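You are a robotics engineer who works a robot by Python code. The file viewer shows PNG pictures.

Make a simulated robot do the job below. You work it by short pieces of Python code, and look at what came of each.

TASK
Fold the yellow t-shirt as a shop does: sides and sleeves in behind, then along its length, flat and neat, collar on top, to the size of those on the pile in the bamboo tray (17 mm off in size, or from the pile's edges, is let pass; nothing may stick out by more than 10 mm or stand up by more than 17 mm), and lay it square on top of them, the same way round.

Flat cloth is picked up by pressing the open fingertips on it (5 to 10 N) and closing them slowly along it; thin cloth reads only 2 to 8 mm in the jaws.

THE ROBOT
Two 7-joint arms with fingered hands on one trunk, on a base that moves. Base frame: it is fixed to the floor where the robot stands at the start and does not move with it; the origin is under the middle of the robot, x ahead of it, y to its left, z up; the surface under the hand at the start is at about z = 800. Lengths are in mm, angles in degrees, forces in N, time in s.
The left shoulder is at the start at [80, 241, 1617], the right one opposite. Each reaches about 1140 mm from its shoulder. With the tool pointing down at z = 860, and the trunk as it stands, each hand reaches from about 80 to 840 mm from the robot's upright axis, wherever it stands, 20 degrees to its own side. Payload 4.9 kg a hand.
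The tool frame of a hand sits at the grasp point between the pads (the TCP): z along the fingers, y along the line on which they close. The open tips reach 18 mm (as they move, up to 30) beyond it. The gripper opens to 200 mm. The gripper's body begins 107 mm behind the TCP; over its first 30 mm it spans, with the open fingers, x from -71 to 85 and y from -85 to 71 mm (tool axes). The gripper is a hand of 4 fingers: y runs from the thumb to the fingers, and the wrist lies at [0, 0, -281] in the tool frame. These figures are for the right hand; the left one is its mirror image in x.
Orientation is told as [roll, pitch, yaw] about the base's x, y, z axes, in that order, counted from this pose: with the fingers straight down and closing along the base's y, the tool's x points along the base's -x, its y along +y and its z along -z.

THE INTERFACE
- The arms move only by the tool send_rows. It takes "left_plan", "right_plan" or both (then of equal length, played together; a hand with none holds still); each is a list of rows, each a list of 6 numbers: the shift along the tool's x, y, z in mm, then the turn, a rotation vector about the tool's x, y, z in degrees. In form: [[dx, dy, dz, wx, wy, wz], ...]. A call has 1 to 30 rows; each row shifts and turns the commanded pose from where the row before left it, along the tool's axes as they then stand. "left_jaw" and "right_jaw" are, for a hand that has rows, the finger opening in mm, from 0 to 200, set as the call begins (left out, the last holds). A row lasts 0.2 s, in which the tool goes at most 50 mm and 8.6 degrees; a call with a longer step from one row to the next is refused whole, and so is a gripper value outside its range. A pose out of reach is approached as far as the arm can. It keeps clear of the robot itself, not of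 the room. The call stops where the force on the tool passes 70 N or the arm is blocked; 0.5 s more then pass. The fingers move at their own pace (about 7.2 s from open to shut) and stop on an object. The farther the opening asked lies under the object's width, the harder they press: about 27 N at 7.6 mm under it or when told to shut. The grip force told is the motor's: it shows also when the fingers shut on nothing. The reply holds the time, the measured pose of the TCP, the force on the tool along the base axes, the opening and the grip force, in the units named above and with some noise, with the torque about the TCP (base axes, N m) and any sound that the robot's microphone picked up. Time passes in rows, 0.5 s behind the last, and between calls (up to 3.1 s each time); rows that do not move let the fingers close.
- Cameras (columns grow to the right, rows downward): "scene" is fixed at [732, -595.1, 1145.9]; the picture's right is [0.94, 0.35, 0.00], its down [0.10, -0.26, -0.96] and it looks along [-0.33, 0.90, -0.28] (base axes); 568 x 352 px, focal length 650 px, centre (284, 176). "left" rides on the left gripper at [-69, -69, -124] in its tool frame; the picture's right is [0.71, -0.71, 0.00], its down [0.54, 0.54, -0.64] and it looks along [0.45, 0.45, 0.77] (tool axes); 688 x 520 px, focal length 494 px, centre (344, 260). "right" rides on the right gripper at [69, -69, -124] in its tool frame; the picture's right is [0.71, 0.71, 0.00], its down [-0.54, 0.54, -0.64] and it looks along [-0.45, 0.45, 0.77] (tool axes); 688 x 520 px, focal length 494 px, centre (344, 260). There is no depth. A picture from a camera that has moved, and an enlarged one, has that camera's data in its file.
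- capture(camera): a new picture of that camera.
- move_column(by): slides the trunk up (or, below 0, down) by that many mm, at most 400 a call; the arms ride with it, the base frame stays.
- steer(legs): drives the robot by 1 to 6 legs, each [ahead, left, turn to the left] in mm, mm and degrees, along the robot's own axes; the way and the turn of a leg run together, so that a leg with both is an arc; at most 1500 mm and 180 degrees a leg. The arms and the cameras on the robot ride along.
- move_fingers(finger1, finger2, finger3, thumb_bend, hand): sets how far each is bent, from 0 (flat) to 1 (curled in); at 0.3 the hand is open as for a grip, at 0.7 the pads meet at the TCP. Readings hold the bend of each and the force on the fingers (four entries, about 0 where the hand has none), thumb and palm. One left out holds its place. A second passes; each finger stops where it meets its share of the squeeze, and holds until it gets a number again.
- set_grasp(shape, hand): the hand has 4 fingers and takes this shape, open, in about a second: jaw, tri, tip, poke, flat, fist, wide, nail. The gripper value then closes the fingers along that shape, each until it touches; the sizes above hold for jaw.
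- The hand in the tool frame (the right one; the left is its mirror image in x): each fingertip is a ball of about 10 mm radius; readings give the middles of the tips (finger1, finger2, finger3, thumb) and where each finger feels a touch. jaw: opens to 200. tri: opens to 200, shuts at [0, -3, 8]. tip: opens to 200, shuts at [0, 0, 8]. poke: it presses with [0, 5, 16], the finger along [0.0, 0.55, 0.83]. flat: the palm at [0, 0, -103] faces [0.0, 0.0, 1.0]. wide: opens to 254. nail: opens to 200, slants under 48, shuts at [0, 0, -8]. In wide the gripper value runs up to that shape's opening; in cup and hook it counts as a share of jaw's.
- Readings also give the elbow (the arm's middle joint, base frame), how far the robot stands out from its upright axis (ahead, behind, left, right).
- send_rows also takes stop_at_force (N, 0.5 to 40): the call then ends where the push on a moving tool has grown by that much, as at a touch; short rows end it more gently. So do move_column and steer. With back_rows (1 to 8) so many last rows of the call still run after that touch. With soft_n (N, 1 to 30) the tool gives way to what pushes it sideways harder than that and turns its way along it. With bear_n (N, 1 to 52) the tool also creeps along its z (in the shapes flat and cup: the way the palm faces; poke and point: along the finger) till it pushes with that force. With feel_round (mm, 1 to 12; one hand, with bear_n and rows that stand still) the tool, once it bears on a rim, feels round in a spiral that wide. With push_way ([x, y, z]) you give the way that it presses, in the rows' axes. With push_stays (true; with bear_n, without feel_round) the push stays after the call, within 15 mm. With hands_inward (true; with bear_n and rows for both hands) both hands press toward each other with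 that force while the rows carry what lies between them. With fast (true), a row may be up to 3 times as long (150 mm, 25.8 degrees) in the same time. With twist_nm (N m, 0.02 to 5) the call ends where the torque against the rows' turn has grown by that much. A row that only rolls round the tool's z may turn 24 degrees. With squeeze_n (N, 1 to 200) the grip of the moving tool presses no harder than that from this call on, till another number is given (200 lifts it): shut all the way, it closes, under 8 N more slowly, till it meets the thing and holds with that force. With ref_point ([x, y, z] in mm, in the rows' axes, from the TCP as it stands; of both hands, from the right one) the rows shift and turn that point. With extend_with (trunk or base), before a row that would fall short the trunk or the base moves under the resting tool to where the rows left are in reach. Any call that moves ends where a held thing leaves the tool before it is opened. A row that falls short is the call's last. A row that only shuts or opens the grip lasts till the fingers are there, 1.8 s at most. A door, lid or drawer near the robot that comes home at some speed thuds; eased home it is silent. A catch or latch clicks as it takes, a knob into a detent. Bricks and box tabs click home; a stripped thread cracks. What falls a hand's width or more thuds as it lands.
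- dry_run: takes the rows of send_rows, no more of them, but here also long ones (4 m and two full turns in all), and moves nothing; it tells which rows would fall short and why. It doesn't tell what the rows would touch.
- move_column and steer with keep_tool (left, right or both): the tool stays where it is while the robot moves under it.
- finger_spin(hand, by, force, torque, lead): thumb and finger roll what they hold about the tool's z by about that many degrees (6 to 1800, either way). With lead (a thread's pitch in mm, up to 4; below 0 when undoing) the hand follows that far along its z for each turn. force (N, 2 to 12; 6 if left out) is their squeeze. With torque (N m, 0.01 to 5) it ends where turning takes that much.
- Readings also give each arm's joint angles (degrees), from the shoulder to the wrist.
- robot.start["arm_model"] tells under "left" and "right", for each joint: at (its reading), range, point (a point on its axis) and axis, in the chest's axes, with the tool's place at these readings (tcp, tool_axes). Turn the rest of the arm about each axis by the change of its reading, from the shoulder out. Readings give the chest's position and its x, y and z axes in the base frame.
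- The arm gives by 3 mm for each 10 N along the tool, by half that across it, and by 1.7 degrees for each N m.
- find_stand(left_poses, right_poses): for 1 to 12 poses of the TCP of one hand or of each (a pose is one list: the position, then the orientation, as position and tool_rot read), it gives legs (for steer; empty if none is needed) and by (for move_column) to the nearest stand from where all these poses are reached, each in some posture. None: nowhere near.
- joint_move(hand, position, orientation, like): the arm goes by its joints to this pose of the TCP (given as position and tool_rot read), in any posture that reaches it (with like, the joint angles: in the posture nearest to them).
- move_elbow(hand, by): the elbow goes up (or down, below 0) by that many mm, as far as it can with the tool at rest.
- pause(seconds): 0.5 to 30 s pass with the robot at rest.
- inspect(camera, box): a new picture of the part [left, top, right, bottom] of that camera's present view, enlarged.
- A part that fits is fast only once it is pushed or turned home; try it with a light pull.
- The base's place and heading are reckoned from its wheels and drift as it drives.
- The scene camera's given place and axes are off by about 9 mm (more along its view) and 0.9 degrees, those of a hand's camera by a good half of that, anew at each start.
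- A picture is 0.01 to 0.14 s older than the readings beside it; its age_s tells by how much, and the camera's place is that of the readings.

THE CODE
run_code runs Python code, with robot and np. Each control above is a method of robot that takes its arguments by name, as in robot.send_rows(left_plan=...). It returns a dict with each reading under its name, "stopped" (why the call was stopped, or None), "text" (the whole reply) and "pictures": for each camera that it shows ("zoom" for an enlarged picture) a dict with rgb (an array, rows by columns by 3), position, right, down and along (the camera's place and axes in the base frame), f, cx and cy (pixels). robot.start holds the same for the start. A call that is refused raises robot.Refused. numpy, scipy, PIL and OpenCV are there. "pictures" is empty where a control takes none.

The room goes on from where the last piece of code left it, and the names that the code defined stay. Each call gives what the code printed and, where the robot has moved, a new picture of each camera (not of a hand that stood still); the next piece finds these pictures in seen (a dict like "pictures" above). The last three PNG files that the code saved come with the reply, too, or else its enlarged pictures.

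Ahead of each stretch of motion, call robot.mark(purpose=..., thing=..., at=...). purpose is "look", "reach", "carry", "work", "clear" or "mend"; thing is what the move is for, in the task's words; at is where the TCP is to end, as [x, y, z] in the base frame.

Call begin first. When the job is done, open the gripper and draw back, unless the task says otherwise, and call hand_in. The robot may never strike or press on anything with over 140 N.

Request:
begin()

```text
The code runs in /workdir/runs/start0.
t: 0.0
left_position: [580.7, 364.3, 1030.1]
left_tool_rot: [0.0, 0.1, 0.0]
left_contact_force: [0.0, 0.0, 0.0]
left_ft_torque: [0.0, 0.0, 0.0]
left_grip_width: 199.9
left_gripper_force: 0.0
left_shape: jaw
left_bend: [0.3, 0.3, 0.3, 0.3]
left_finger forces: [0.0, 0.0, 0.0, 0.0, 0.0, 0.1]
left_fingertips: [[-110.6, 0.6, 8.1], [0.1, 110.4, 7.3], [109.7, -0.1, 7.8], [0.2, -110.1, 8.0]]
left_joint angles: [10.6, 9.8, 3.8, 104.2, -0.7, -113.9, 75.4]
left_elbow: [195.0, 265.0, 1183.0]
right_position: [654.5, -174.4, 997.4]
right_tool_rot: [0.0, 0.1, 0.0]
right_contact_force: [0.0, 0.0, 0.0]
right_ft_torque: [0.0, 0.0, 0.0]
right_grip_width: 199.9
right_gripper_force: 0.0
right_shape: jaw
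right_bend: [0.3, 0.3, 0.3, 0.3]
right_finger forces: [0.0, 0.0, 0.2, 0.0, 0.0, 0.0]
right_fingertips: [[109.6, 0.4, 8.0], [0.3, 109.1, 7.5], [-108.9, -0.4, 7.9], [0.2, -110.9, 8.4]]
right_joint angles: [44.0, 35.7, -77.4, 90.5, 35.1, -97.6, -54.0]
right_elbow: [301.0, -398.0, 1259.0]
trunk travel left (down, up): [-634.0, 206.0]
robot x, y, heading: [1.4, 1.4, 0.0]
stands out: [780.0, 300.0, 480.0, 490.0]
chest position: [6.3, -0.0, 1616.5]
chest axes: [[1.0, -0.0001, -0.0039], [0.0001, 1.0, 0.0], [0.0039, 0.0, 1.0]]
at 0 s; pictures: scene, right, left
```

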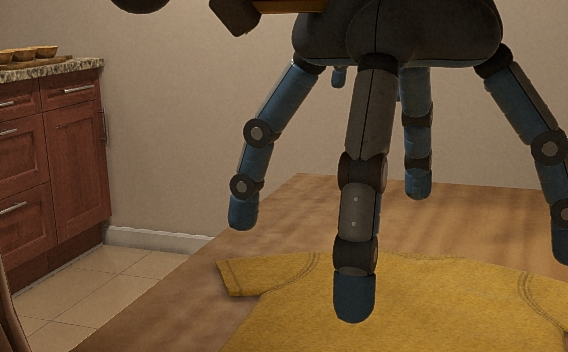

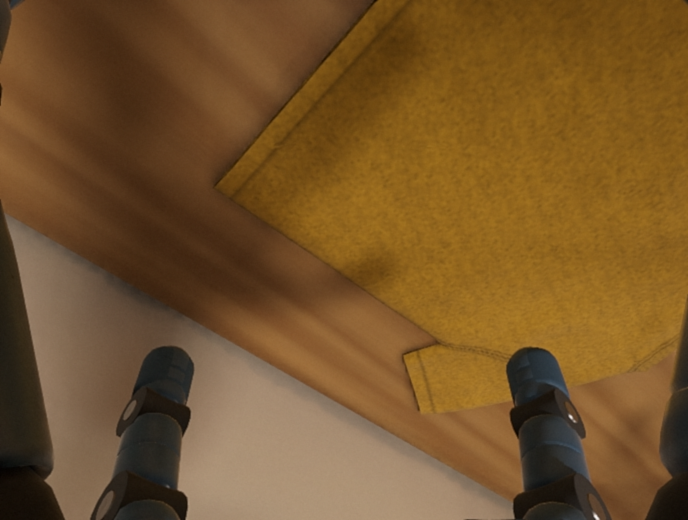

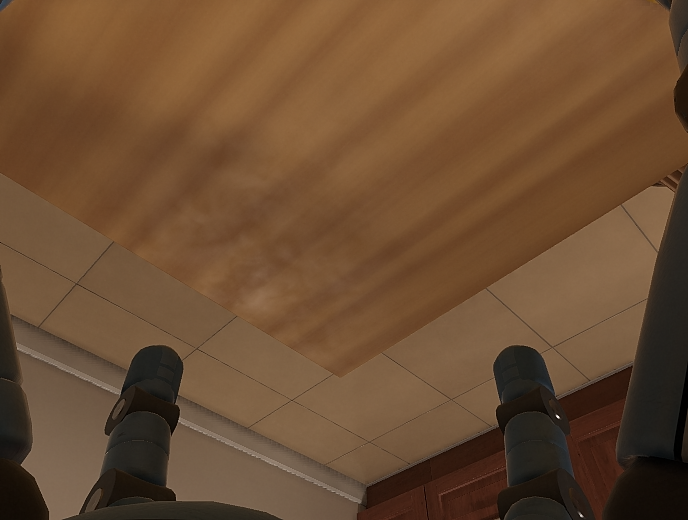

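```python
import numpy as np, json
from PIL import Image
print(robot.start.keys())
for k,p in robot.start['pictures'].items():
    print(k,{a:(np.round(b,3).tolist() if a!='rgb' else b.shape) for a,b in p.items() if a!='age_s'})
print(json.dumps(robot.start['arm_model'],default=lambda o:np.array(o).tolist()))
def ray(p,u,v):
    d=np.array(p['along'])+np.array(p['right'])*(u-p['cx'])/p['f']+np.array(p['down'])*(v-p['cy'])/p['f']
    return np.array(p['position'],float),d
def onz(p,u,v,z=800):
    o,d=ray(p,u,v); return o+d*(z-o[2])/d[2]
def proj(p,X):
    d=np.array(X,float)-np.array(p['position']); 
    return np.array([p['cx']+p['f']*d@np.array(p['right'])/(d@np.array(p['along'])),p['cy']+p['f']*d@np.array(p['down'])/(d@np.array(p['along']))])
P=robot.start['pictures']
for n,pts in dict(scene=[(216,261),(230,295),(259,296),(320,252),(390,252),(522,270),(298,173),(568,190),(70,350),(225,350)],right=[(216,186),(378,0),(440,343),(403,354),(420,414),(0,212),(510,500),(680,350)],left=[(340,376),(0,172),(688,168)]).items():
    for uv in pts: print(n,uv,onz(P[n],*uv).round(0))
```

```text
dict_keys(['stopped', 'text', 't', 'left_position', 'left_tool_rot', 'left_contact_force', 'left_ft_torque', 'left_grip_width', 'left_gripper_force', 'left_shape', 'left_bend', 'left_finger forces', 'left_fingertips', 'left_joint angles', 'left_elbow', 'right_position', 'right_tool_rot', 'right_contact_force', 'right_ft_torque', 'right_grip_width', 'right_gripper_force', 'right_shape', 'right_bend', 'right_finger forces', 'right_fingertips', 'right_joint angles', 'right_elbow', 'trunk travel left (down, up)', 'robot x, y, heading', 'stands out', 'chest position', 'chest axes', 'pictures', 'arm_model'])
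scene {'position': [732.0, -595.1, 1145.9], 'right': [0.938, 0.346, 0.0], 'down': [0.095, -0.258, -0.961], 'along': [-0.333, 0.902, -0.275], 'f': 650.3, 'cx': 284.0, 'cy': 176.0, 'rgb': (352, 568, 3)}
right {'position': [585.7, -243.4, 1120.7], 'right': [-0.707, 0.708, 0.002], 'down': [0.544, 0.541, 0.642], 'along': [0.453, 0.454, -0.767], 'f': 493.8, 'cx': 344.0, 'cy': 260.0, 'rgb': (520, 688, 3)}
left {'position': [650.9, 294.6, 1153.7], 'right': [-0.707, -0.707, 0.002], 'down': [-0.54, 0.542, 0.644], 'along': [-0.456, 0.455, -0.765], 'f': 493.8, 'cx': 344.0, 'cy': 260.0, 'rgb': (520, 688, 3)}
{"left": {"at": [10.63, 9.85, 3.78, 104.18, -0.67, -113.86, 75.36], "range": [[-107.0, 107.0], [-66.0, 124.0], [-147.0, 147.0], [2.0, 147.0], [-164.0, 164.0], [-115.0, 115.0], [-172.0, 172.0]], "point": [[73.3, 240.9, 110.7], [73.7, 240.9, 0.4], [96.8, 245.2, -131.7], [190.1, 265.3, -432.7], [323.2, 299.5, -416.2], [570.8, 364.4, -301.1], [571.3, 364.4, -371.1]], "axis": [[-0.0039, 0.0, 1.0], [0.1845, -0.9828, 0.0007], [-0.1719, -0.0316, 0.9846], [0.248, -0.9687, 0.0123], [-0.8822, -0.2311, -0.4102], [0.2527, -0.9675, 0.0016], [-0.0065, -0.0001, 1.0]], "slides": [false, false, false, false, false, false, false], "tcp": [572.7, 364.4, -581.8], "tool_axes": [[-1.0, 0.0001, -0.0065], [0.0001, 1.0, 0.0001], [0.0065, 0.0001, -1.0]]}, "right": {"at": [43.96, 35.75, -77.38, 90.46, 35.05, -97.6, -53.98], "range": [[-107.0, 107.0], [-66.0, 124.0], [-147.0, 147.0], [2.0, 147.0], [-164.0, 164.0], [-115.0, 115.0], [-172.0, 172.0]], "point": [[73.3, -240.9, 110.7], [73.7, -240.9, 0.4], [130.6, -295.3, -108.2], [296.5, -398.3, -356.4], [420.1, -337.9, -371.7], [645.0, -174.4, -333.2], [645.4, -174.4, -403.2]], "axis": [[0.0039, 0.0, -1.0], [-0.6941, -0.7199, -0.0027], [0.4237, -0.4055, -0.81],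 [0.4162, -0.707, 0.5717], [0.8011, 0.5826, 0.1373], [0.5878, -0.809, 0.0035], [0.0061, 0.0002, -1.0]], "slides": [false, false, false, false, false, false, false], "tcp": [646.7, -174.3, -613.9], "tool_axes": [[-1.0, 0.0004, -0.0061], [0.0004, 1.0, 0.0002], [0.0061, 0.0002, -1.0]]}}
scene (216, 261) [371. 123. 800.]
scene (230, 295) [430.  38. 800.]
scene (259, 296) [464.  48. 800.]
scene (320, 252) [491. 200. 800.]
scene (390, 252) [581. 233. 800.]
scene (522, 270) [752. 233. 800.]
scene (298, 173) [332. 568. 800.]
scene (568, 190) [824. 629. 800.]
scene (70, 350) [ 332. -128.  800.]
scene (225, 350) [477. -74. 800.]
right (216, 186) [ 792. -173.  800.]
right (378, 0) [ 620. -180.  800.]
right (440, 343) [784.  89. 800.]
right (403, 354) [821.  76. 800.]
right (420, 414) [877. 171. 800.]
right (0, 212) [ 930. -279.  800.]
right (510, 500) [924. 431. 800.]
right (680, 350) [621. 268. 800.]
left (340, 376) [318. 633. 800.]
left (0, 172) [704. 636. 800.]
left (688, 168) [311. 239. 800.]
at 0 s; pictures: none, as the robot has not moved
```

```python
r=robot.inspect(camera='scene',box=[200,220,420,352]); Image.fromarray(r['pictures']['zoom']['rgb']).save('a.png')
r=robot.inspect(camera='scene',box=[348,220,568,352]); Image.fromarray(r['pictures']['zoom']['rgb']).save('b.png')
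r=robot.inspect(camera='right',box=[380,220,688,450]); Image.fromarray(r['pictures']['zoom']['rgb']).save('c.png')
print(r['text'])
```

```text
2.23 times; it has an f, cx and cy of its own
at 0 s; pictures: a.png, b.png, c.png
```

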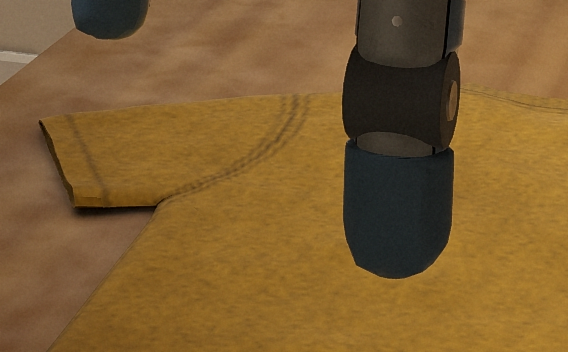

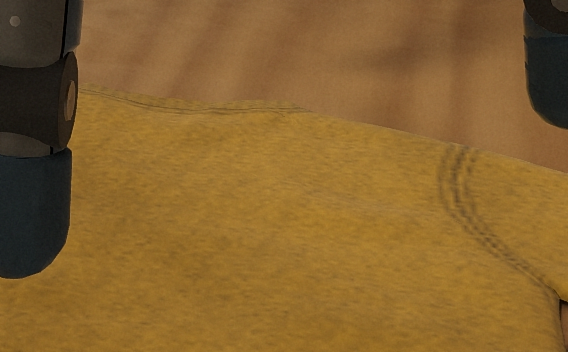

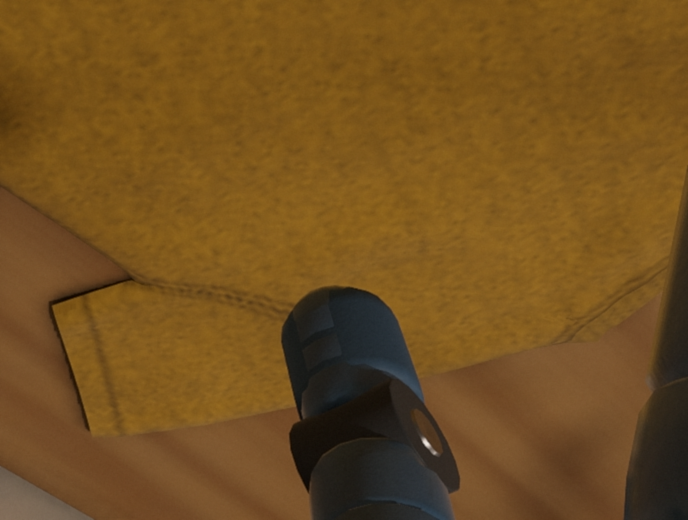

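```python
from scipy.spatial.transform import Rotation as Rot, Slerp
import cv2
R0=np.diag([-1.,1,-1])
def RM(rpy): return Rot.from_euler('xyz',rpy,degrees=True).as_matrix()@R0
def RPY(R): return Rot.from_matrix(R@R0.T).as_euler('xyz',degrees=True)
S={'last':robot.start}
def pose(h,r=None):
    r=r or S['last']; return np.array(r[h+'_position'],float),RM(r[h+'_tool_rot'])
def rows_from(p0,Ra,path):
    rows=[];p=np.array(p0,float);R=Ra
    for q,Q in path:
        rows.append(list(map(float,np.r_[R.T@(np.array(q)-p),Rot.from_matrix(R.T@Q).as_rotvec(degrees=True)])));p=np.array(q,float);R=Q
    return rows
def seg(p0,Ra,p1,Rb,n,ease=True):
    rv=Rot.from_matrix(Rb@Ra.T).as_rotvec();out=[]
    for i in range(1,n+1):
        s=i/n
        if ease: s=0.5*s+0.5*(3*s*s-2*s**3)
        out.append((np.array(p0)*(1-s)+np.array(p1)*s,Rot.from_rotvec(rv*s).as_matrix()@Ra))
    return out
def show(r,hs=('left','right')):
    S['last']=r
    print('t',r['t'],'stopped',r['stopped'])
    for h in hs:
        print(h,'pos',r[h+'_position'],'rot',r[h+'_tool_rot'],'F',r[h+'_contact_force'],'w',r[h+'_grip_width'],'gf',r[h+'_gripper_force'],'ff',r[h+'_finger forces'],'\n   tips',r[h+'_fingertips'],'q',r[h+'_joint angles'])
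ALL={'start':P}
p,R=pose('right')
path=seg(p,R,[620,-200,1100],RM([0,0,-125]),19)
rows=rows_from(p,R,path)
print(robot.dry_run(right_plan=rows)['text'])
```

```text
every row is in reach
right fingertips at the last pose, as now bent (base frame): [[681.0, -111.0, 1093.0], [708.0, -263.0, 1093.0], [556.0, -289.0, 1092.0], [529.0, -137.0, 1093.0]]
at 0 s; pictures: scene
```

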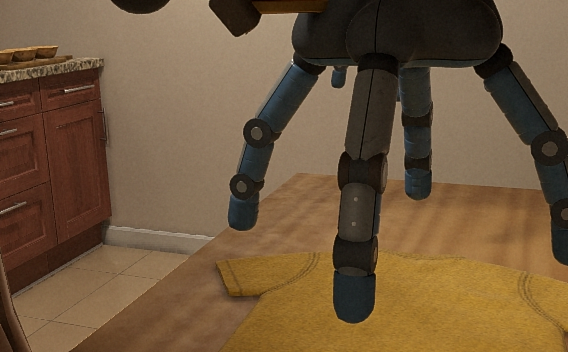

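```python
robot.mark(purpose='look',thing='pile in the bamboo tray',at=[620,-200,1100])
r=robot.send_rows(right_plan=rows); show(r)
```

```text
t 4.2 stopped None
left pos [581.5, 363.3, 1030.7] rot [0.0, 0.2, 0.0] F [0.8, -0.4, 0.8] w 199.9 gf 0.1 ff [0.1, 0.1, 0.1, 0.1, 0.1, 0.0] 
   tips [[-110.6, 0.6, 8.1], [0.1, 110.4, 7.3], [109.7, -0.1, 7.8], [0.2, -110.1, 8.0]] q [10.6, 9.9, 3.8, 104.3, -0.7, -114.1, 75.4]
right pos [617.9, -199.2, 1096.2] rot [-0.3, -0.3, -125.0] F [-2.0, 0.0, 1.4] w 199.9 gf 0.1 ff [0.1, 0.0, 0.0, 0.0, 0.0, 0.0] 
   tips [[109.6, 0.4, 8.0], [0.3, 109.1, 7.5], [-108.9, -0.4, 7.9], [0.2, -110.9, 8.4]] q [45.5, 29.4, -66.0, 105.9, 29.8, -115.7, 66.2]
at 4 s; hardest press of base, trunk or arm so far: 33 N; pictures: scene, right
```

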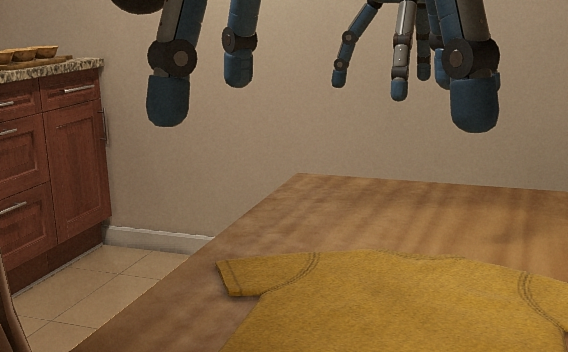

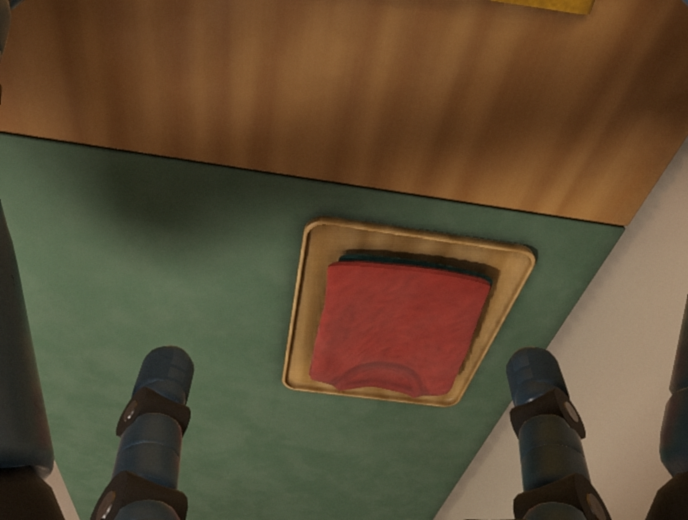

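```python
ALL['look1']=dict(seen)
pr=seen['right']
print({a:(np.round(b,3).tolist() if a!='rgb' else b.shape) for a,b in pr.items()})
r=robot.inspect(camera='right',box=[270,205,550,417]); z1=r['pictures']['zoom']; Image.fromarray(z1['rgb']).save('a.png')
print({a:(np.round(b,3).tolist() if a!='rgb' else b.shape) for a,b in z1.items()})
for z in (800,830):
  print(z)
  for uv in [(0,132),(624,227),(435,520),(588,14),(492,1),(307,222),(537,250),(457,407),(283,387),(329,264),(491,281),(449,394),(309,378)]:
    print(uv,onz(pr,*uv,z=z).round(0))
r=robot.inspect(camera='scene',box=[200,200,568,352]); Image.fromarray(r['pictures']['zoom']['rgb']).save('b.png')
```

```text
{'position': [602.0, -102.9, 1219.4], 'right': [0.985, 0.174, -0.008], 'down': [0.139, -0.754, 0.642], 'along': [0.106, -0.634, -0.766], 'f': 493.8, 'cx': 344.0, 'cy': 260.0, 'age_s': 0.046, 'rgb': (520, 688, 3)}
{'position': [602.0, -102.9, 1219.4], 'right': [0.985, 0.174, -0.008], 'down': [0.139, -0.754, 0.642], 'along': [0.106, -0.634, -0.766], 'f': 1211.2, 'cx': 182.1, 'cy': 134.9, 'age_s': 0.046, 'rgb': (520, 688, 3)}
800
(0, 132) [ 323. -356.  800.]
(624, 227) [ 939. -353.  800.]
(435, 520) [  953. -1077.   800.]
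(588, 14) [ 803. -169.  800.]
(492, 1) [ 726. -173.  800.]
(307, 222) [ 613. -406.  800.]
(537, 250) [ 863. -398.  800.]
(457, 407) [ 872. -698.  800.]
(283, 387) [ 616. -696.  800.]
(329, 264) [ 644. -458.  800.]
(491, 281) [ 831. -450.  800.]
(449, 394) [ 851. -669.  800.]
(309, 378) [ 649. -669.  800.]
830
(0, 132) [ 343. -338.  830.]
(624, 227) [ 915. -335.  830.]
(435, 520) [  928. -1008.   830.]
(588, 14) [ 789. -164.  830.]
(492, 1) [ 717. -168.  830.]
(307, 222) [ 612. -384.  830.]
(537, 250) [ 845. -377.  830.]
(457, 407) [ 853. -655.  830.]
(283, 387) [ 615. -654.  830.]
(329, 264) [ 641. -433.  830.]
(491, 281) [ 814. -425.  830.]
(449, 394) [ 833. -628.  830.]
(309, 378) [ 646. -628.  830.]
at 4 s; hardest press of base, trunk or arm so far: 33 N; pictures: a.png, b.png
```

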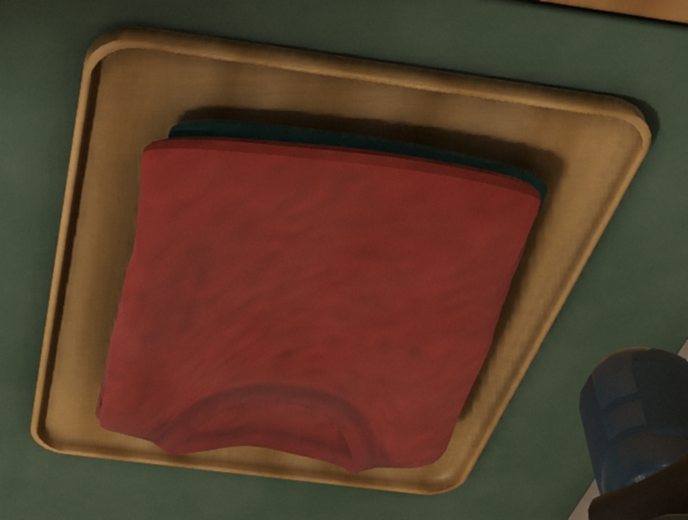

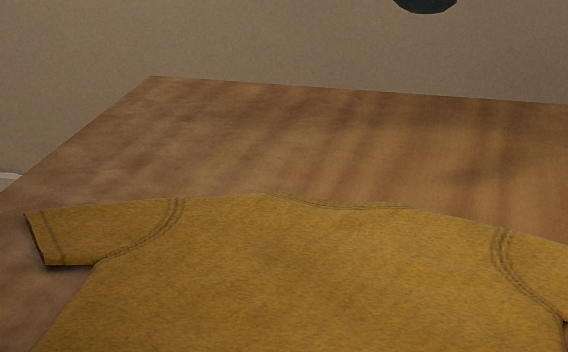

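```python
from PIL import ImageDraw
def rect(p,x0,x1,y0,y1,z=800,s=1.5,grid=50):
    # top view: picture up = +x, picture left = +y
    W=int((y1-y0)*s);H=int((x1-x0)*s)
    Y=y1-(np.arange(W)+.5)/s;X=x1-(np.arange(H)+.5)/s
    XX,YY=np.meshgrid(X,Y,indexing='ij')
    D=np.stack([XX,YY,np.full_like(XX,z)],-1)-np.array(p['position'])
    a=D@np.array(p['along']);a[a<1]=1e-3
    u=p['cx']+p['f']*(D@np.array(p['right']))/a-.5;v=p['cy']+p['f']*(D@np.array(p['down']))/a-.5
    im=cv2.remap(np.ascontiguousarray(p['rgb']),u.astype('f4'),v.astype('f4'),cv2.INTER_CUBIC)
    im=Image.fromarray(im)
    if grid:
        d=ImageDraw.Draw(im,'RGBA')
        for x in range(int(np.ceil(x0/grid))*grid,int(x1)+1,grid):
            d.line([(0,(x1-x)*s),(W,(x1-x)*s)],fill=(255,255,255,70));d.text((2,(x1-x)*s),str(x),fill=(255,255,255,255))
        for y in range(int(np.ceil(y0/grid))*grid,int(y1)+1,grid):
            d.line([((y1-y)*s,0),((y1-y)*s,H)],fill=(255,255,255,70));d.text(((y1-y)*s+2,2),str(y),fill=(255,255,255,255))
    return im
def tri(obs):
    A=np.zeros((3,3));b=np.zeros(3)
    L=[]
    for p,u,v in obs:
        o,d=ray(p,u,v);d=d/np.linalg.norm(d);M=np.eye(3)-np.outer(d,d);A+=M;b+=M@o;L.append((o,M))
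    X=np.linalg.solve(A,b);return X.round(1),[round(float(np.linalg.norm(M@(X-o))),1) for o,M in L]
rect(P['right'],300,950,-250,350).save('a.png')
rect(seen['scene'],300,950,-250,350).save('b.png')
print(tri([(P['right'],216,186),(pr,588,14)]))
```

```text
(array([ 807.3, -170.1,  782.6]), [4.0, 4.0])
at 4 s; hardest press of base, trunk or arm so far: 33 N; pictures: a.png, b.png
```

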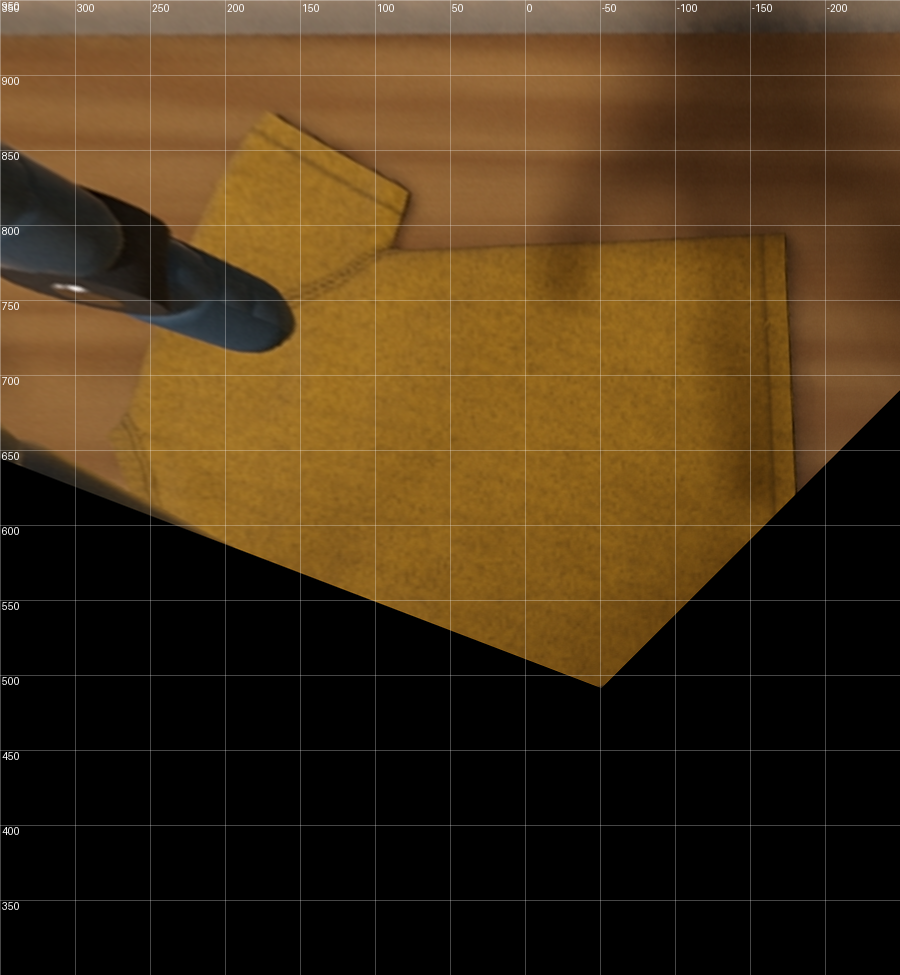

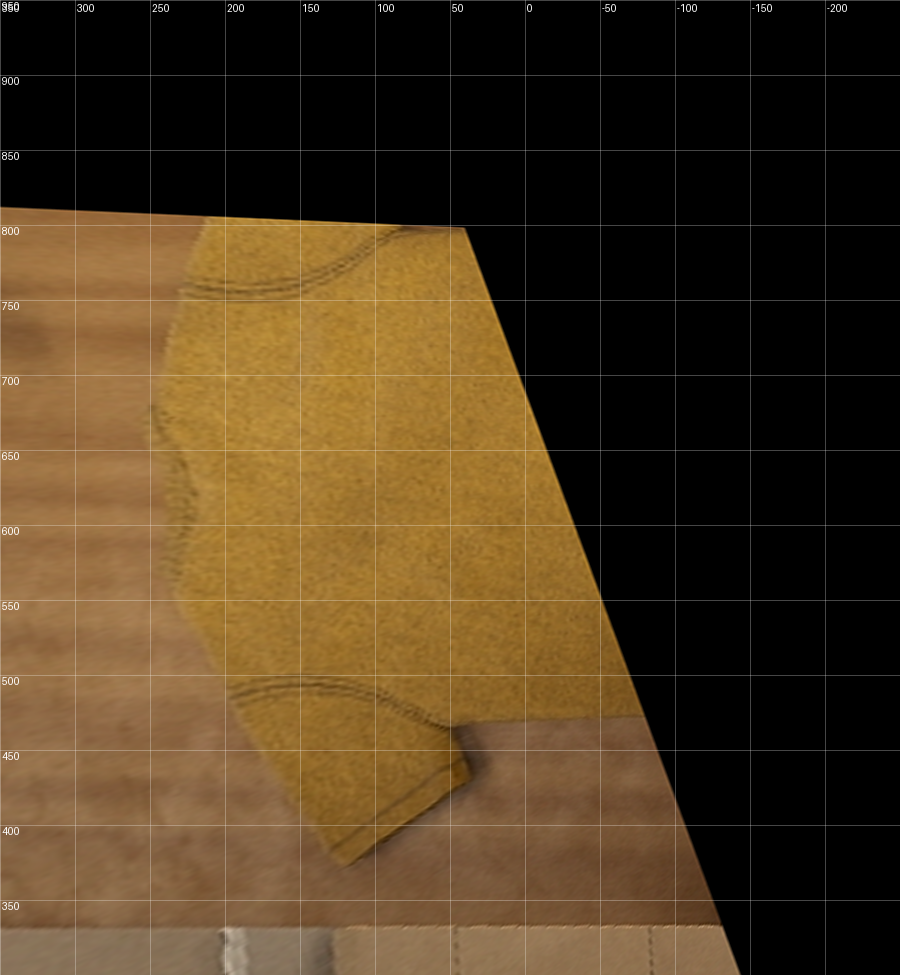

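```python
def dry(tl=None,tr=None,n=1):
    kw={}
    for h,t in (('left',tl),('right',tr)):
        if t is None: continue
        p,R=pose(h);path=[]
        pp,RR=p,R
        for q,rpy in t:
            path+=seg(pp,RR,q,RM(rpy),n,ease=False);pp,RR=np.array(q,float),RM(rpy)
        kw[h+'_plan']=rows_from(p,R,path)
    print(robot.dry_run(**kw)['text'])
dry([([835,160,860],[0,0,-90]),([835,160,815],[0,0,-90]),([720,160,920],[0,-15,-90]),([600,160,835],[0,-35,-90])],
    [([785,-137,860],[0,0,0]),([785,-137,815],[0,0,0]),([728,-137,870],[0,0,0]),([670,-137,830],[0,0,0])],n=3)
print(robot.find_stand(left_poses=[[835,160,815,0,0,-90],[835,160,900,0,0,-90],[410,130,815,0,0,-90]],right_poses=[[785,-137,815,0,0,0],[485,-150,815,0,0,0]])['text'])
for h in ('left','right'):
    p,R=pose(h,robot.start)
    print(h,[proj(P[h],p+R@np.array(t)).round(1) for t in robot.start[h+'_fingertips']])
```

```text
left hand would fall short: row 3, 4, 5, 6, 7 (row 3: the arm is stretched; short by 34.0 mm and 8.0 degrees; another posture of the arm reaches the last pose; with extend_with the robot looks for a place from which the rows are in reach)
right hand would fall short: row 5, 6 (row 5: the arm is stretched; short by 9.0 mm and 0.0 degrees; another posture of the arm reaches the last pose; with extend_with the robot looks for a place from which the rows are in reach)
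left fingertips at the last pose, as now bent (base frame): [[599.0, 66.0, 892.0], [709.0, 156.0, 829.0], [599.0, 246.0, 766.0], [489.0, 156.0, 828.0]]
right fingertips at the last pose, as now bent (base frame): [[564.0, -137.0, 826.0], [673.0, -28.0, 827.0], [782.0, -137.0, 828.0], [673.0, -247.0, 827.0]]
legs: [[150.0, 0.0, 0.0]]
by: -200.0
left [array([  5.4, -36.2]), array([164.6, 378.2]), array([523.6, 376.2]), array([681.3, -36.2])]
right [array([681.9, -38.9]), array([524.1, 375.6]), array([164.4, 374.8]), array([  1.8, -45.4])]
at 4 s; hardest press of base, trunk or arm so far: 33 N; pictures: scene
```

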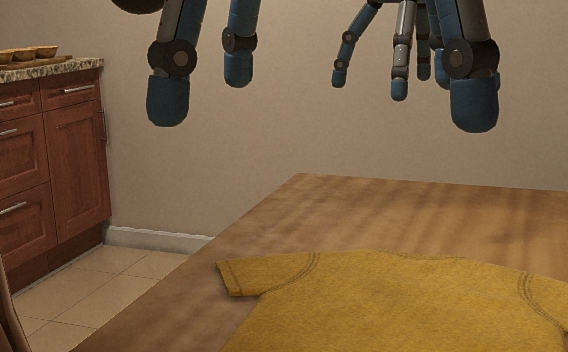

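```python
from scipy.optimize import least_squares
AM=robot.start['arm_model']
def fk(h,q,chest=None):
    m=AM[h];R=np.eye(3);t=np.zeros(3);pts=[]
    for i in range(7):
        a=np.array(m['axis'][i]);pt=np.array(m['point'][i])
        pts.append(R@pt+t)
        Ri=Rot.from_rotvec(a/np.linalg.norm(a)*np.radians(q[i]-m['at'][i])).as_matrix()
        t=R@(pt-Ri@pt)+t;R=R@Ri
    c=np.array(S['last']['chest position'] if chest is None else chest)
    return R@np.array(m['tcp'])+t+c,R@np.array(m['tool_axes']).T,np.array(pts)+c
def ik(h,p,R,q0=None,chest=None):
    q0=np.array(S['last'][h+'_joint angles'] if q0 is None else q0);rg=np.array(AM[h]['range'])
    def f(q):
        a,b,_=fk(h,q,chest);return np.r_[a-p,Rot.from_matrix(b@R.T).as_rotvec(degrees=True)*5,(q-q0)*0.02]
    s=least_squares(f,np.clip(q0,rg[:,0]+1,rg[:,1]-1),bounds=(rg[:,0],rg[:,1]));return s.x.round(0),round(np.linalg.norm(s.fun[:6]),1)
print(fk('right',S['last']['right_joint angles'])[0],S['last']['chest position'])
for dz in (-140,-170,-200):
    c=np.array([6,0,1616.5+dz]);print(dz)
    for h,L in (('left',[([835,160,815],[0,0,-90]),([720,160,920],[0,-15,-90]),([600,160,835],[0,-35,-90])]),('right',[([785,-137,815],[0,0,0]),([728,-137,870],[0,0,0]),([670,-137,830],[0,0,0])])):
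        q=None
        for p_,rpy in L:
            q,e=ik(h,np.array(p_),RM(rpy),q,c);print(h,p_,q,e)
r=robot.inspect(camera='left',box=[560,100,688,260]); Image.fromarray(r['pictures']['zoom']['rgb']).save('a.png')
r=robot.inspect(camera='scene',box=[200,240,300,310]); Image.fromarray(r['pictures']['zoom']['rgb']).save('b.png')
```

```text
[ 616.01841893 -199.12913279 1101.79708638] [7.7, -1.1, 1616.0]
-140
left [835, 160, 815] [ -4.  48.  -9.  32.   7. -80.   8.] 0.0
left [720, 160, 920] [   2.   26.   -4.   83.   18. -108.    7.] 0.0
left [600, 160, 835] [   7.    9.    2.   90.   35. -103.   -2.] 0.0
right [785, -137, 815] [ 19.  51. -72.  52.  49. -79. -59.] 0.0
right [728, -137, 870] [ 30.  47. -76.  75.  46. -90. -51.] 0.0
right [670, -137, 830] [ 37.  41. -82.  82.  41. -90. -49.] 0.0
-170
left [835, 160, 815] [ -2.  46. -11.  40.   8. -86.   9.] 0.0
left [720, 160, 920] [   3.   27.   -6.   85.   19. -111.    9.] 0.0
left [600, 160, 835] [   8.    9.    1.   93.   36. -106.    0.] 0.0
right [785, -137, 815] [ 21.  51. -73.  57.  49. -82. -57.] 0.0
right [728, -137, 870] [ 31.  49. -76.  78.  47. -93. -49.] 0.0
right [670, -137, 830] [ 38.  43. -82.  86.  42. -92. -47.] 0.0
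-200
left [835, 160, 815] [ -1.  45. -12.  46.   8. -91.  10.] 0.0
left [720, 160, 920] [   4.   29.   -6.   87.   20. -114.   10.] 0.0
left [600, 160, 835] [   8.   10.    0.   97.   37. -109.    3.] 0.0
right [785, -137, 815] [ 23.  53. -73.  61.  50. -85. -55.] 0.0
right [728, -137, 870] [ 32.  50. -76.  81.  49. -95. -48.] 0.0
right [670, -137, 830] [ 39.  45. -82.  89.  44. -95. -45.] 0.0
at 4 s; hardest press of base, trunk or arm so far: 33 N; pictures: a.png, b.png
```

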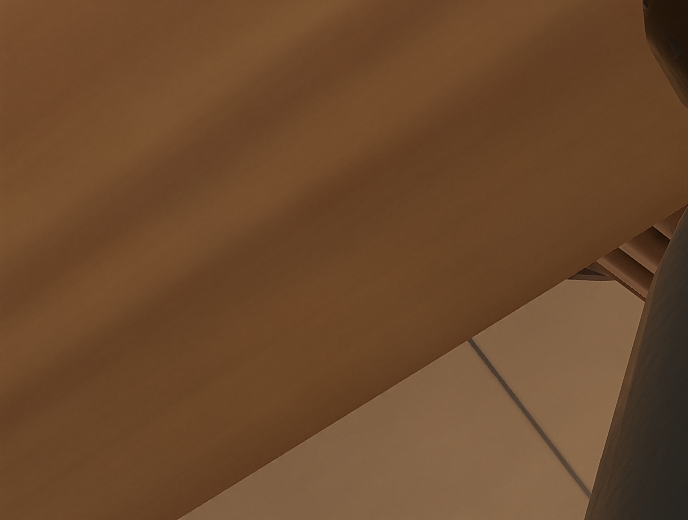

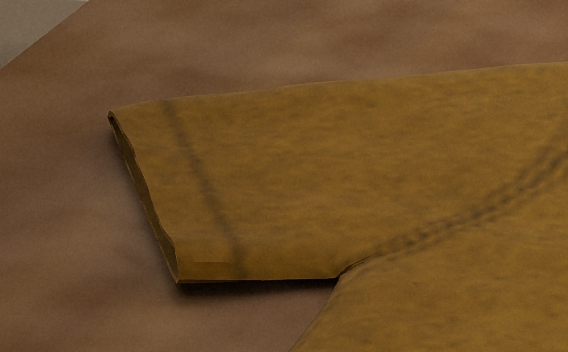

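```python
robot.mark(purpose='reach',thing='far sleeve and hem corner of the yellow t-shirt',at=[835,160,860])
robot.set_grasp(shape='tip',hand='left')
r=robot.set_grasp(shape='tip',hand='right'); show(r)
r=robot.move_column(by=-150); show(r); print(r['left_bend'],r['chest position'])
```

```text
t 6.0 stopped None
left pos [581.2, 363.4, 1030.5] rot [0.0, 0.2, 0.0] F [0.8, -0.4, 0.7] w 199.5 gf 0.0 ff [0.0, 0.0, 0.1, 0.0, 0.0, 0.0] 
   tips [[-146.0, 0.3, -12.7], [0.1, 110.4, 7.3], [144.4, 0.9, -13.0], [0.2, -110.1, 8.0]] q [10.6, 9.9, 3.8, 104.2, -0.7, -114.0, 75.4]
right pos [617.7, -198.9, 1096.2] rot [-0.4, -0.3, -124.8] F [-1.9, -0.1, 1.5] w 199.9 gf 0.0 ff [0.0, 0.1, 0.0, 0.1, 0.1, 0.1] 
   tips [[144.3, -0.4, -12.0], [0.3, 109.1, 7.5], [-144.4, -0.2, -12.3], [0.2, -110.9, 8.4]] q [45.5, 29.3, -65.9, 105.8, 29.8, -115.6, 66.0]
t 8.4 stopped None
left pos [579.9, 364.6, 880.6] rot [0.0, 0.1, 0.0] F [0.1, -0.8, 0.4] w 199.5 gf 0.0 ff [0.0, 0.1, 0.1, 0.1, 0.0, 0.0] 
   tips [[-146.0, 0.3, -12.7], [0.1, 110.4, 7.3], [144.4, 0.9, -13.0], [0.2, -110.1, 8.0]] q [10.6, 9.9, 3.8, 104.1, -0.7, -113.9, 75.3]
right pos [619.6, -200.5, 950.0] rot [0.0, -0.1, -124.9] F [-2.4, -0.9, 0.6] w 199.5 gf 0.0 ff [0.0, 0.0, 0.1, 0.0, 0.0, 0.0] 
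   tips [[146.3, -0.3, -14.0], [0.3, 109.1, 7.5], [-145.3, -0.1, -14.3], [0.2, -110.9, 8.4]] q [45.4, 29.7, -65.6, 105.7, 29.9, -115.5, 65.9]
[0.0, 0.3, 0.0, 0.3] [5.1, -0.1, 1467.0]
at 8 s; hardest press of base, trunk or arm so far: 38 N; pictures: scene, right, left
```

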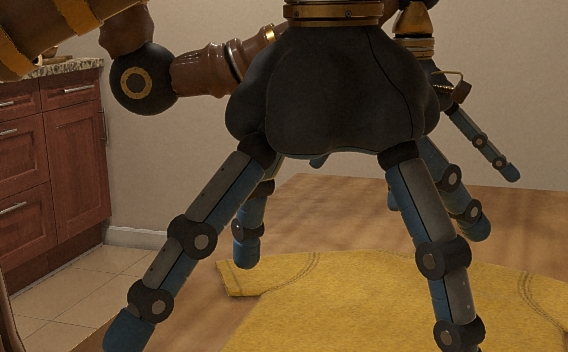

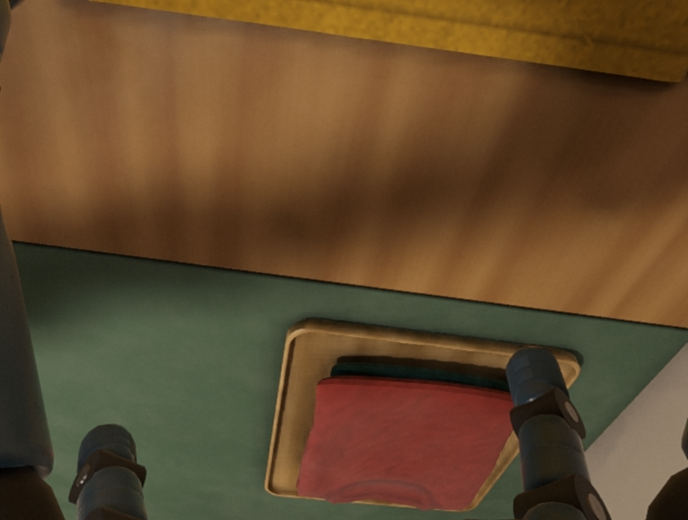

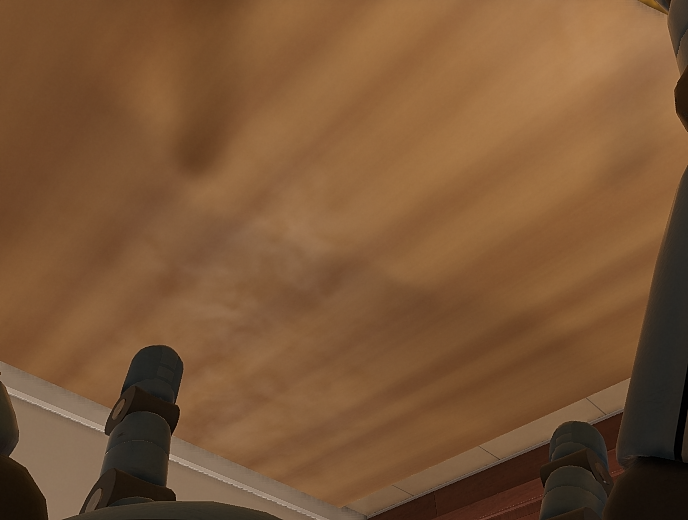

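```python
ALL['look2']=dict(seen); pr2=seen['right']
def crop(p,box,s=4,name=None):
    im=Image.fromarray(p['rgb']).crop(box).resize(((box[2]-box[0])*s,(box[3]-box[1])*s),Image.BICUBIC)
    d=ImageDraw.Draw(im,'RGBA')
    for u in range((box[0]//20+1)*20,box[2],20): d.line([((u-box[0])*s,0),((u-box[0])*s,8)],fill='white');d.text(((u-box[0])*s+2,8),str(u),fill='white')
    for v in range((box[1]//20+1)*20,box[3],20): d.line([(0,(v-box[1])*s),(8,(v-box[1])*s)],fill='white');d.text((10,(v-box[1])*s-4),str(v),fill='white')
    if name: im.save(name)
    return im
crop(pr,[270,205,550,417],4,'a.png');crop(pr2,[255,305,595,520],4,'b.png')
print(tri([(P['right'],216,186),(pr,588,14),(pr2,679,83)]))
print(tri([(pr,588,14),(pr2,679,83)]))
for z in (780,790,800): print(z,onz(pr,300,178,z).round(1),onz(pr2,300,279,z).round(1))
```

```text
(array([ 803.3, -170.9,  793.4]), [6.2, 2.9, 3.7])
(array([ 802.2, -169.8,  801.2]), [1.0, 1.0])
780 [ 599.3 -366.8  780. ] [ 614.2 -372.4  780. ]
790 [ 599.4 -360.8  790. ] [ 613.8 -363.2  790. ]
800 [ 599.5 -354.8  800. ] [ 613.4 -354.1  800. ]
at 8 s; hardest press of base, trunk or arm so far: 38 N; pictures: a.png, b.png
```

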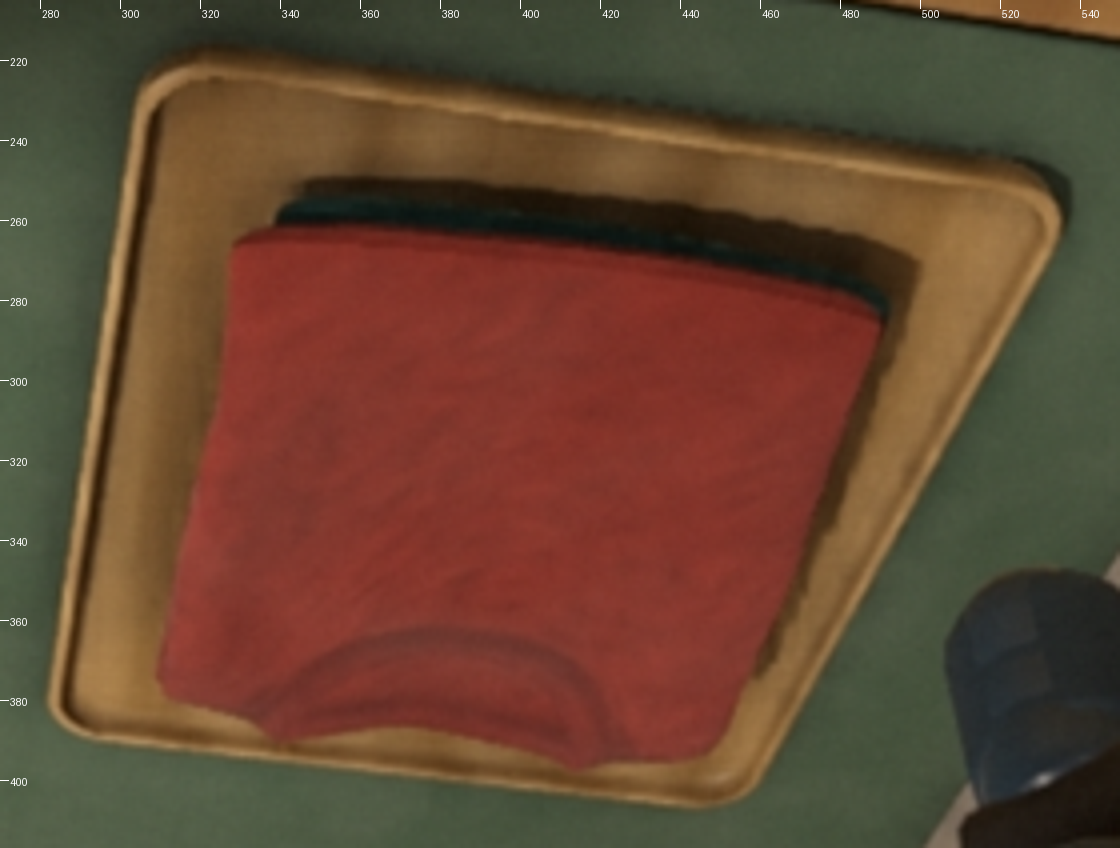

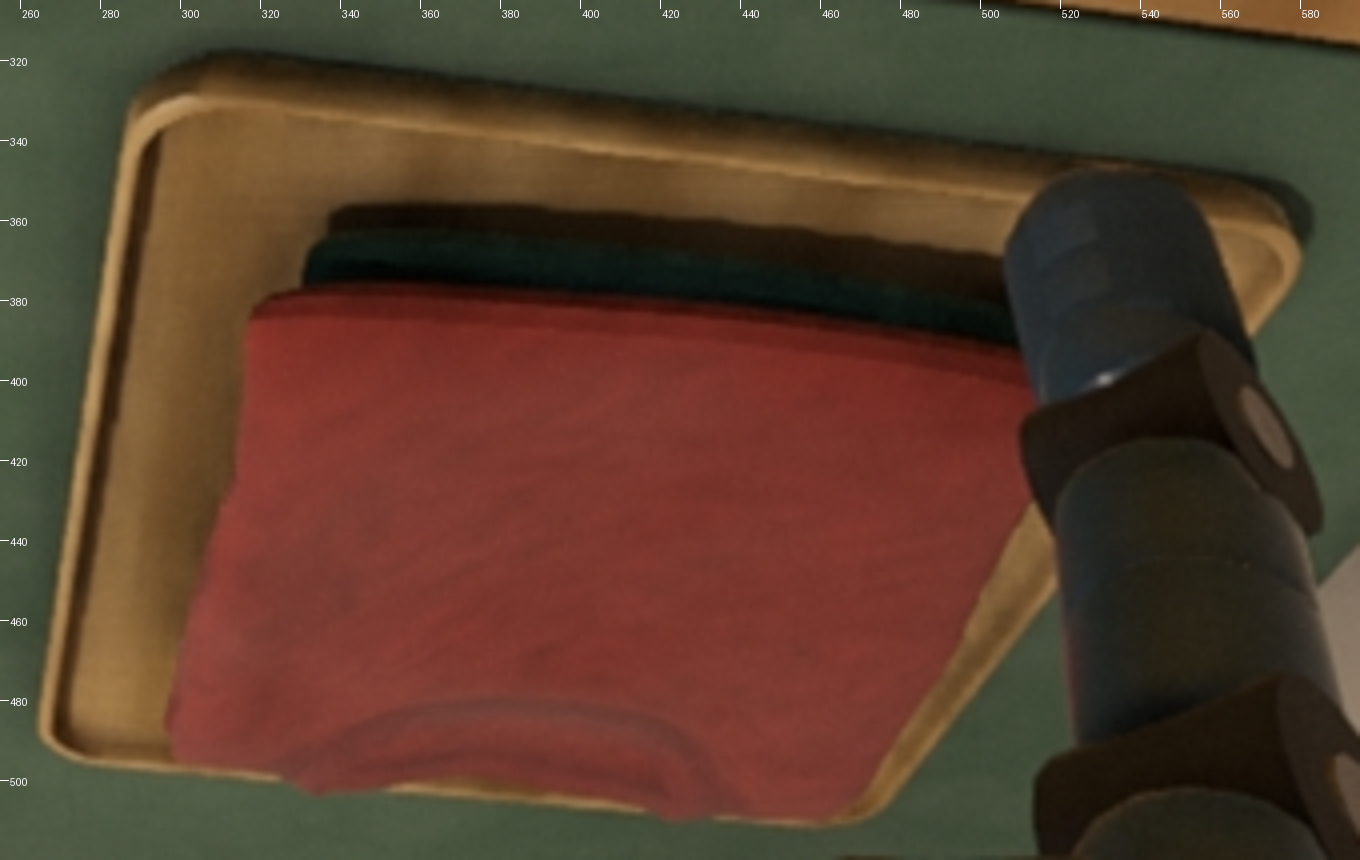

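```python
A=lambda x,y:(270+x/4,205+y/4); B=lambda x,y:(255+x/4,305+y/4)
for n,a,b in [('fold near corner',(232,246),(247,320)),('collar tip near',(282,742),(318,795)),('collar tip far',(580,771),(678,821)),('shoulder near',(160,690),(170,755)),('shoulder far',(708,755),(850,812)),('front collar low',(440,632),(520,708)),('teal near',(276,220),(303,275)),('tray nn',(150,92),(143,122)),('tray fn',(1052,205),(1292,245)),('tray nf',(62,722),(52,745)),('tray ff',(745,790),(872,812))]:
    print(n,tri([(pr,*A(*a)),(pr2,*B(*b))]))
rect(pr,590,890,-720,-360,z=832,s=3,grid=20).save('a.png')
rect(pr2,590,890,-720,-360,z=832,s=3,grid=20).save('b.png')
```

```text
fold near corner (array([ 639.3, -430.5,  837.1]), [0.8, 0.8])
collar tip near (array([ 688.4, -641.1,  834.5]), [0.8, 0.8])
collar tip far (array([ 788.1, -638.6,  834.6]), [0.8, 0.8])
shoulder near (array([ 645.3, -614.3,  839.4]), [0.5, 0.5])
shoulder far (array([ 825.9, -614.6,  839.6]), [1.3, 1.3])
front collar low (array([ 724.5, -564.1,  844.2]), [0.3, 0.3])
teal near (array([ 650.3, -429.8,  825.3]), [0.9, 0.9])
tray nn (array([ 613.5, -404.4,  812.1]), [0.5, 0.5])
tray fn (array([ 852.9, -396.6,  814.8]), [0.7, 0.7])
tray nf (array([ 617.2, -676.8,  810.8]), [1.2, 1.2])
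tray ff (array([ 857.4, -665.7,  815.4]), [0.7, 0.7])
at 8 s; hardest press of base, trunk or arm so far: 38 N; pictures: a.png, b.png
```

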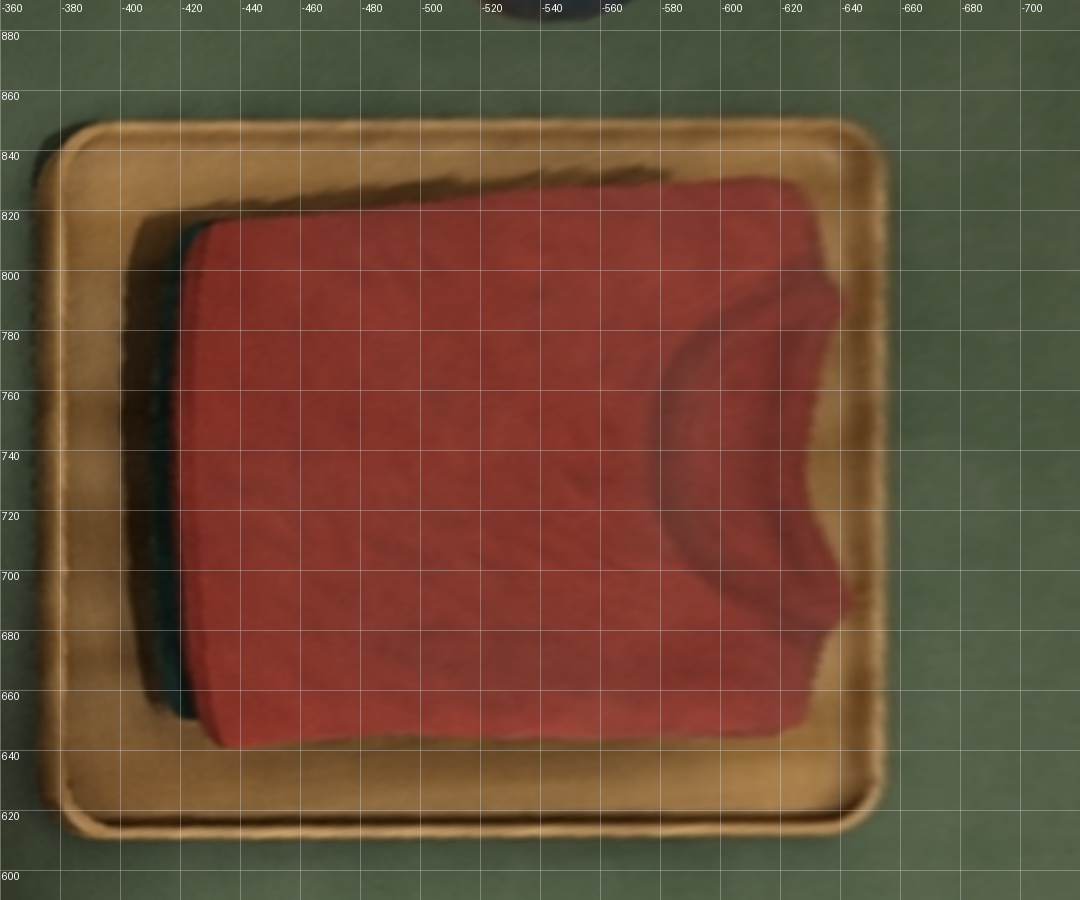

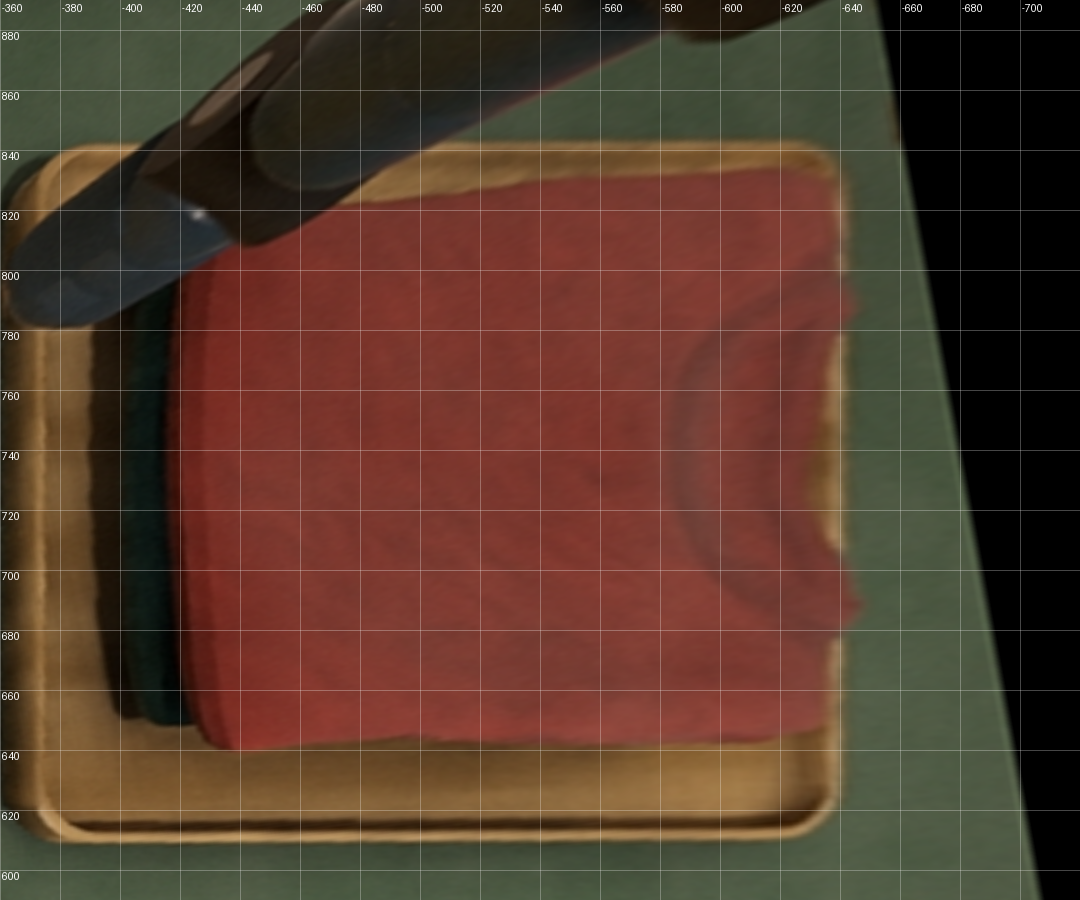

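```python
def go(tl=None,tr=None,n=10,ease=True,dry=False,hold=0,**kw):
    for h,t in (('left',tl),('right',tr)):
        if t is None: continue
        p,R=pose(h)
        path=seg(p,R,t[0],RM(t[1]),n,ease)
        kw[h+'_plan']=rows_from(p,R,path)+[[0]*6]*hold
    if dry:
        print(robot.dry_run(**{k:v for k,v in kw.items() if k.endswith('_plan')})['text']);return
    r=robot.send_rows(**kw);show(r);return r
TL=([835,160,860],[0,0,-90]);TR=([785,-137,860],[0,0,0])
d=robot.dry_run(**{h+'_plan':rows_from(*pose(h),seg(*pose(h),t[0],RM(t[1]),26)) for h,t in (('left',TL),('right',TR))})['text'];print(d)
if 'every row is in reach' in d:
    r=go(TL,TR,n=26,left_jaw=46,right_jaw=46)
```

```text
every row is in reach
left fingertips at the last pose, as now bent (base frame): [[835.0, 13.0, 873.0], [945.0, 159.0, 852.0], [835.0, 304.0, 873.0], [725.0, 159.0, 852.0]]
right fingertips at the last pose, as now bent (base frame): [[638.0, -137.0, 875.0], [785.0, -28.0, 853.0], [930.0, -137.0, 875.0], [784.0, -247.0, 853.0]]
t 14.8 stopped None
left pos [835.0, 159.7, 859.9] rot [0.0, -0.2, -90.0] F [-1.2, 0.8, 0.0] w 47.2 gf 0.0 ff [0.0, 0.0, 0.0, 0.0, 0.0, 0.0] 
   tips [[-145.6, -0.6, -12.6], [-0.8, 32.9, 8.0], [137.8, -0.3, -6.1], [0.0, -32.4, 8.4]] q [-0.1, 44.2, -14.2, 48.4, 10.0, -91.3, 10.6]
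right pos [784.7, -137.3, 861.0] rot [-0.1, 0.1, -0.2] F [-2.7, 0.2, 1.6] w 46.0 gf 0.0 ff [0.0, 0.0, 0.0, 0.1, 0.0, 0.1] 
   tips [[145.5, 0.2, -11.9], [0.2, 32.8, 7.0], [-144.2, 0.0, -11.3], [-0.6, -33.3, 7.7]] q [24.5, 55.6, -79.6, 63.3, 54.5, -82.9, -52.0]
at 15 s; hardest press of base, trunk or arm so far: 38 N; pictures: scene, right, left
```

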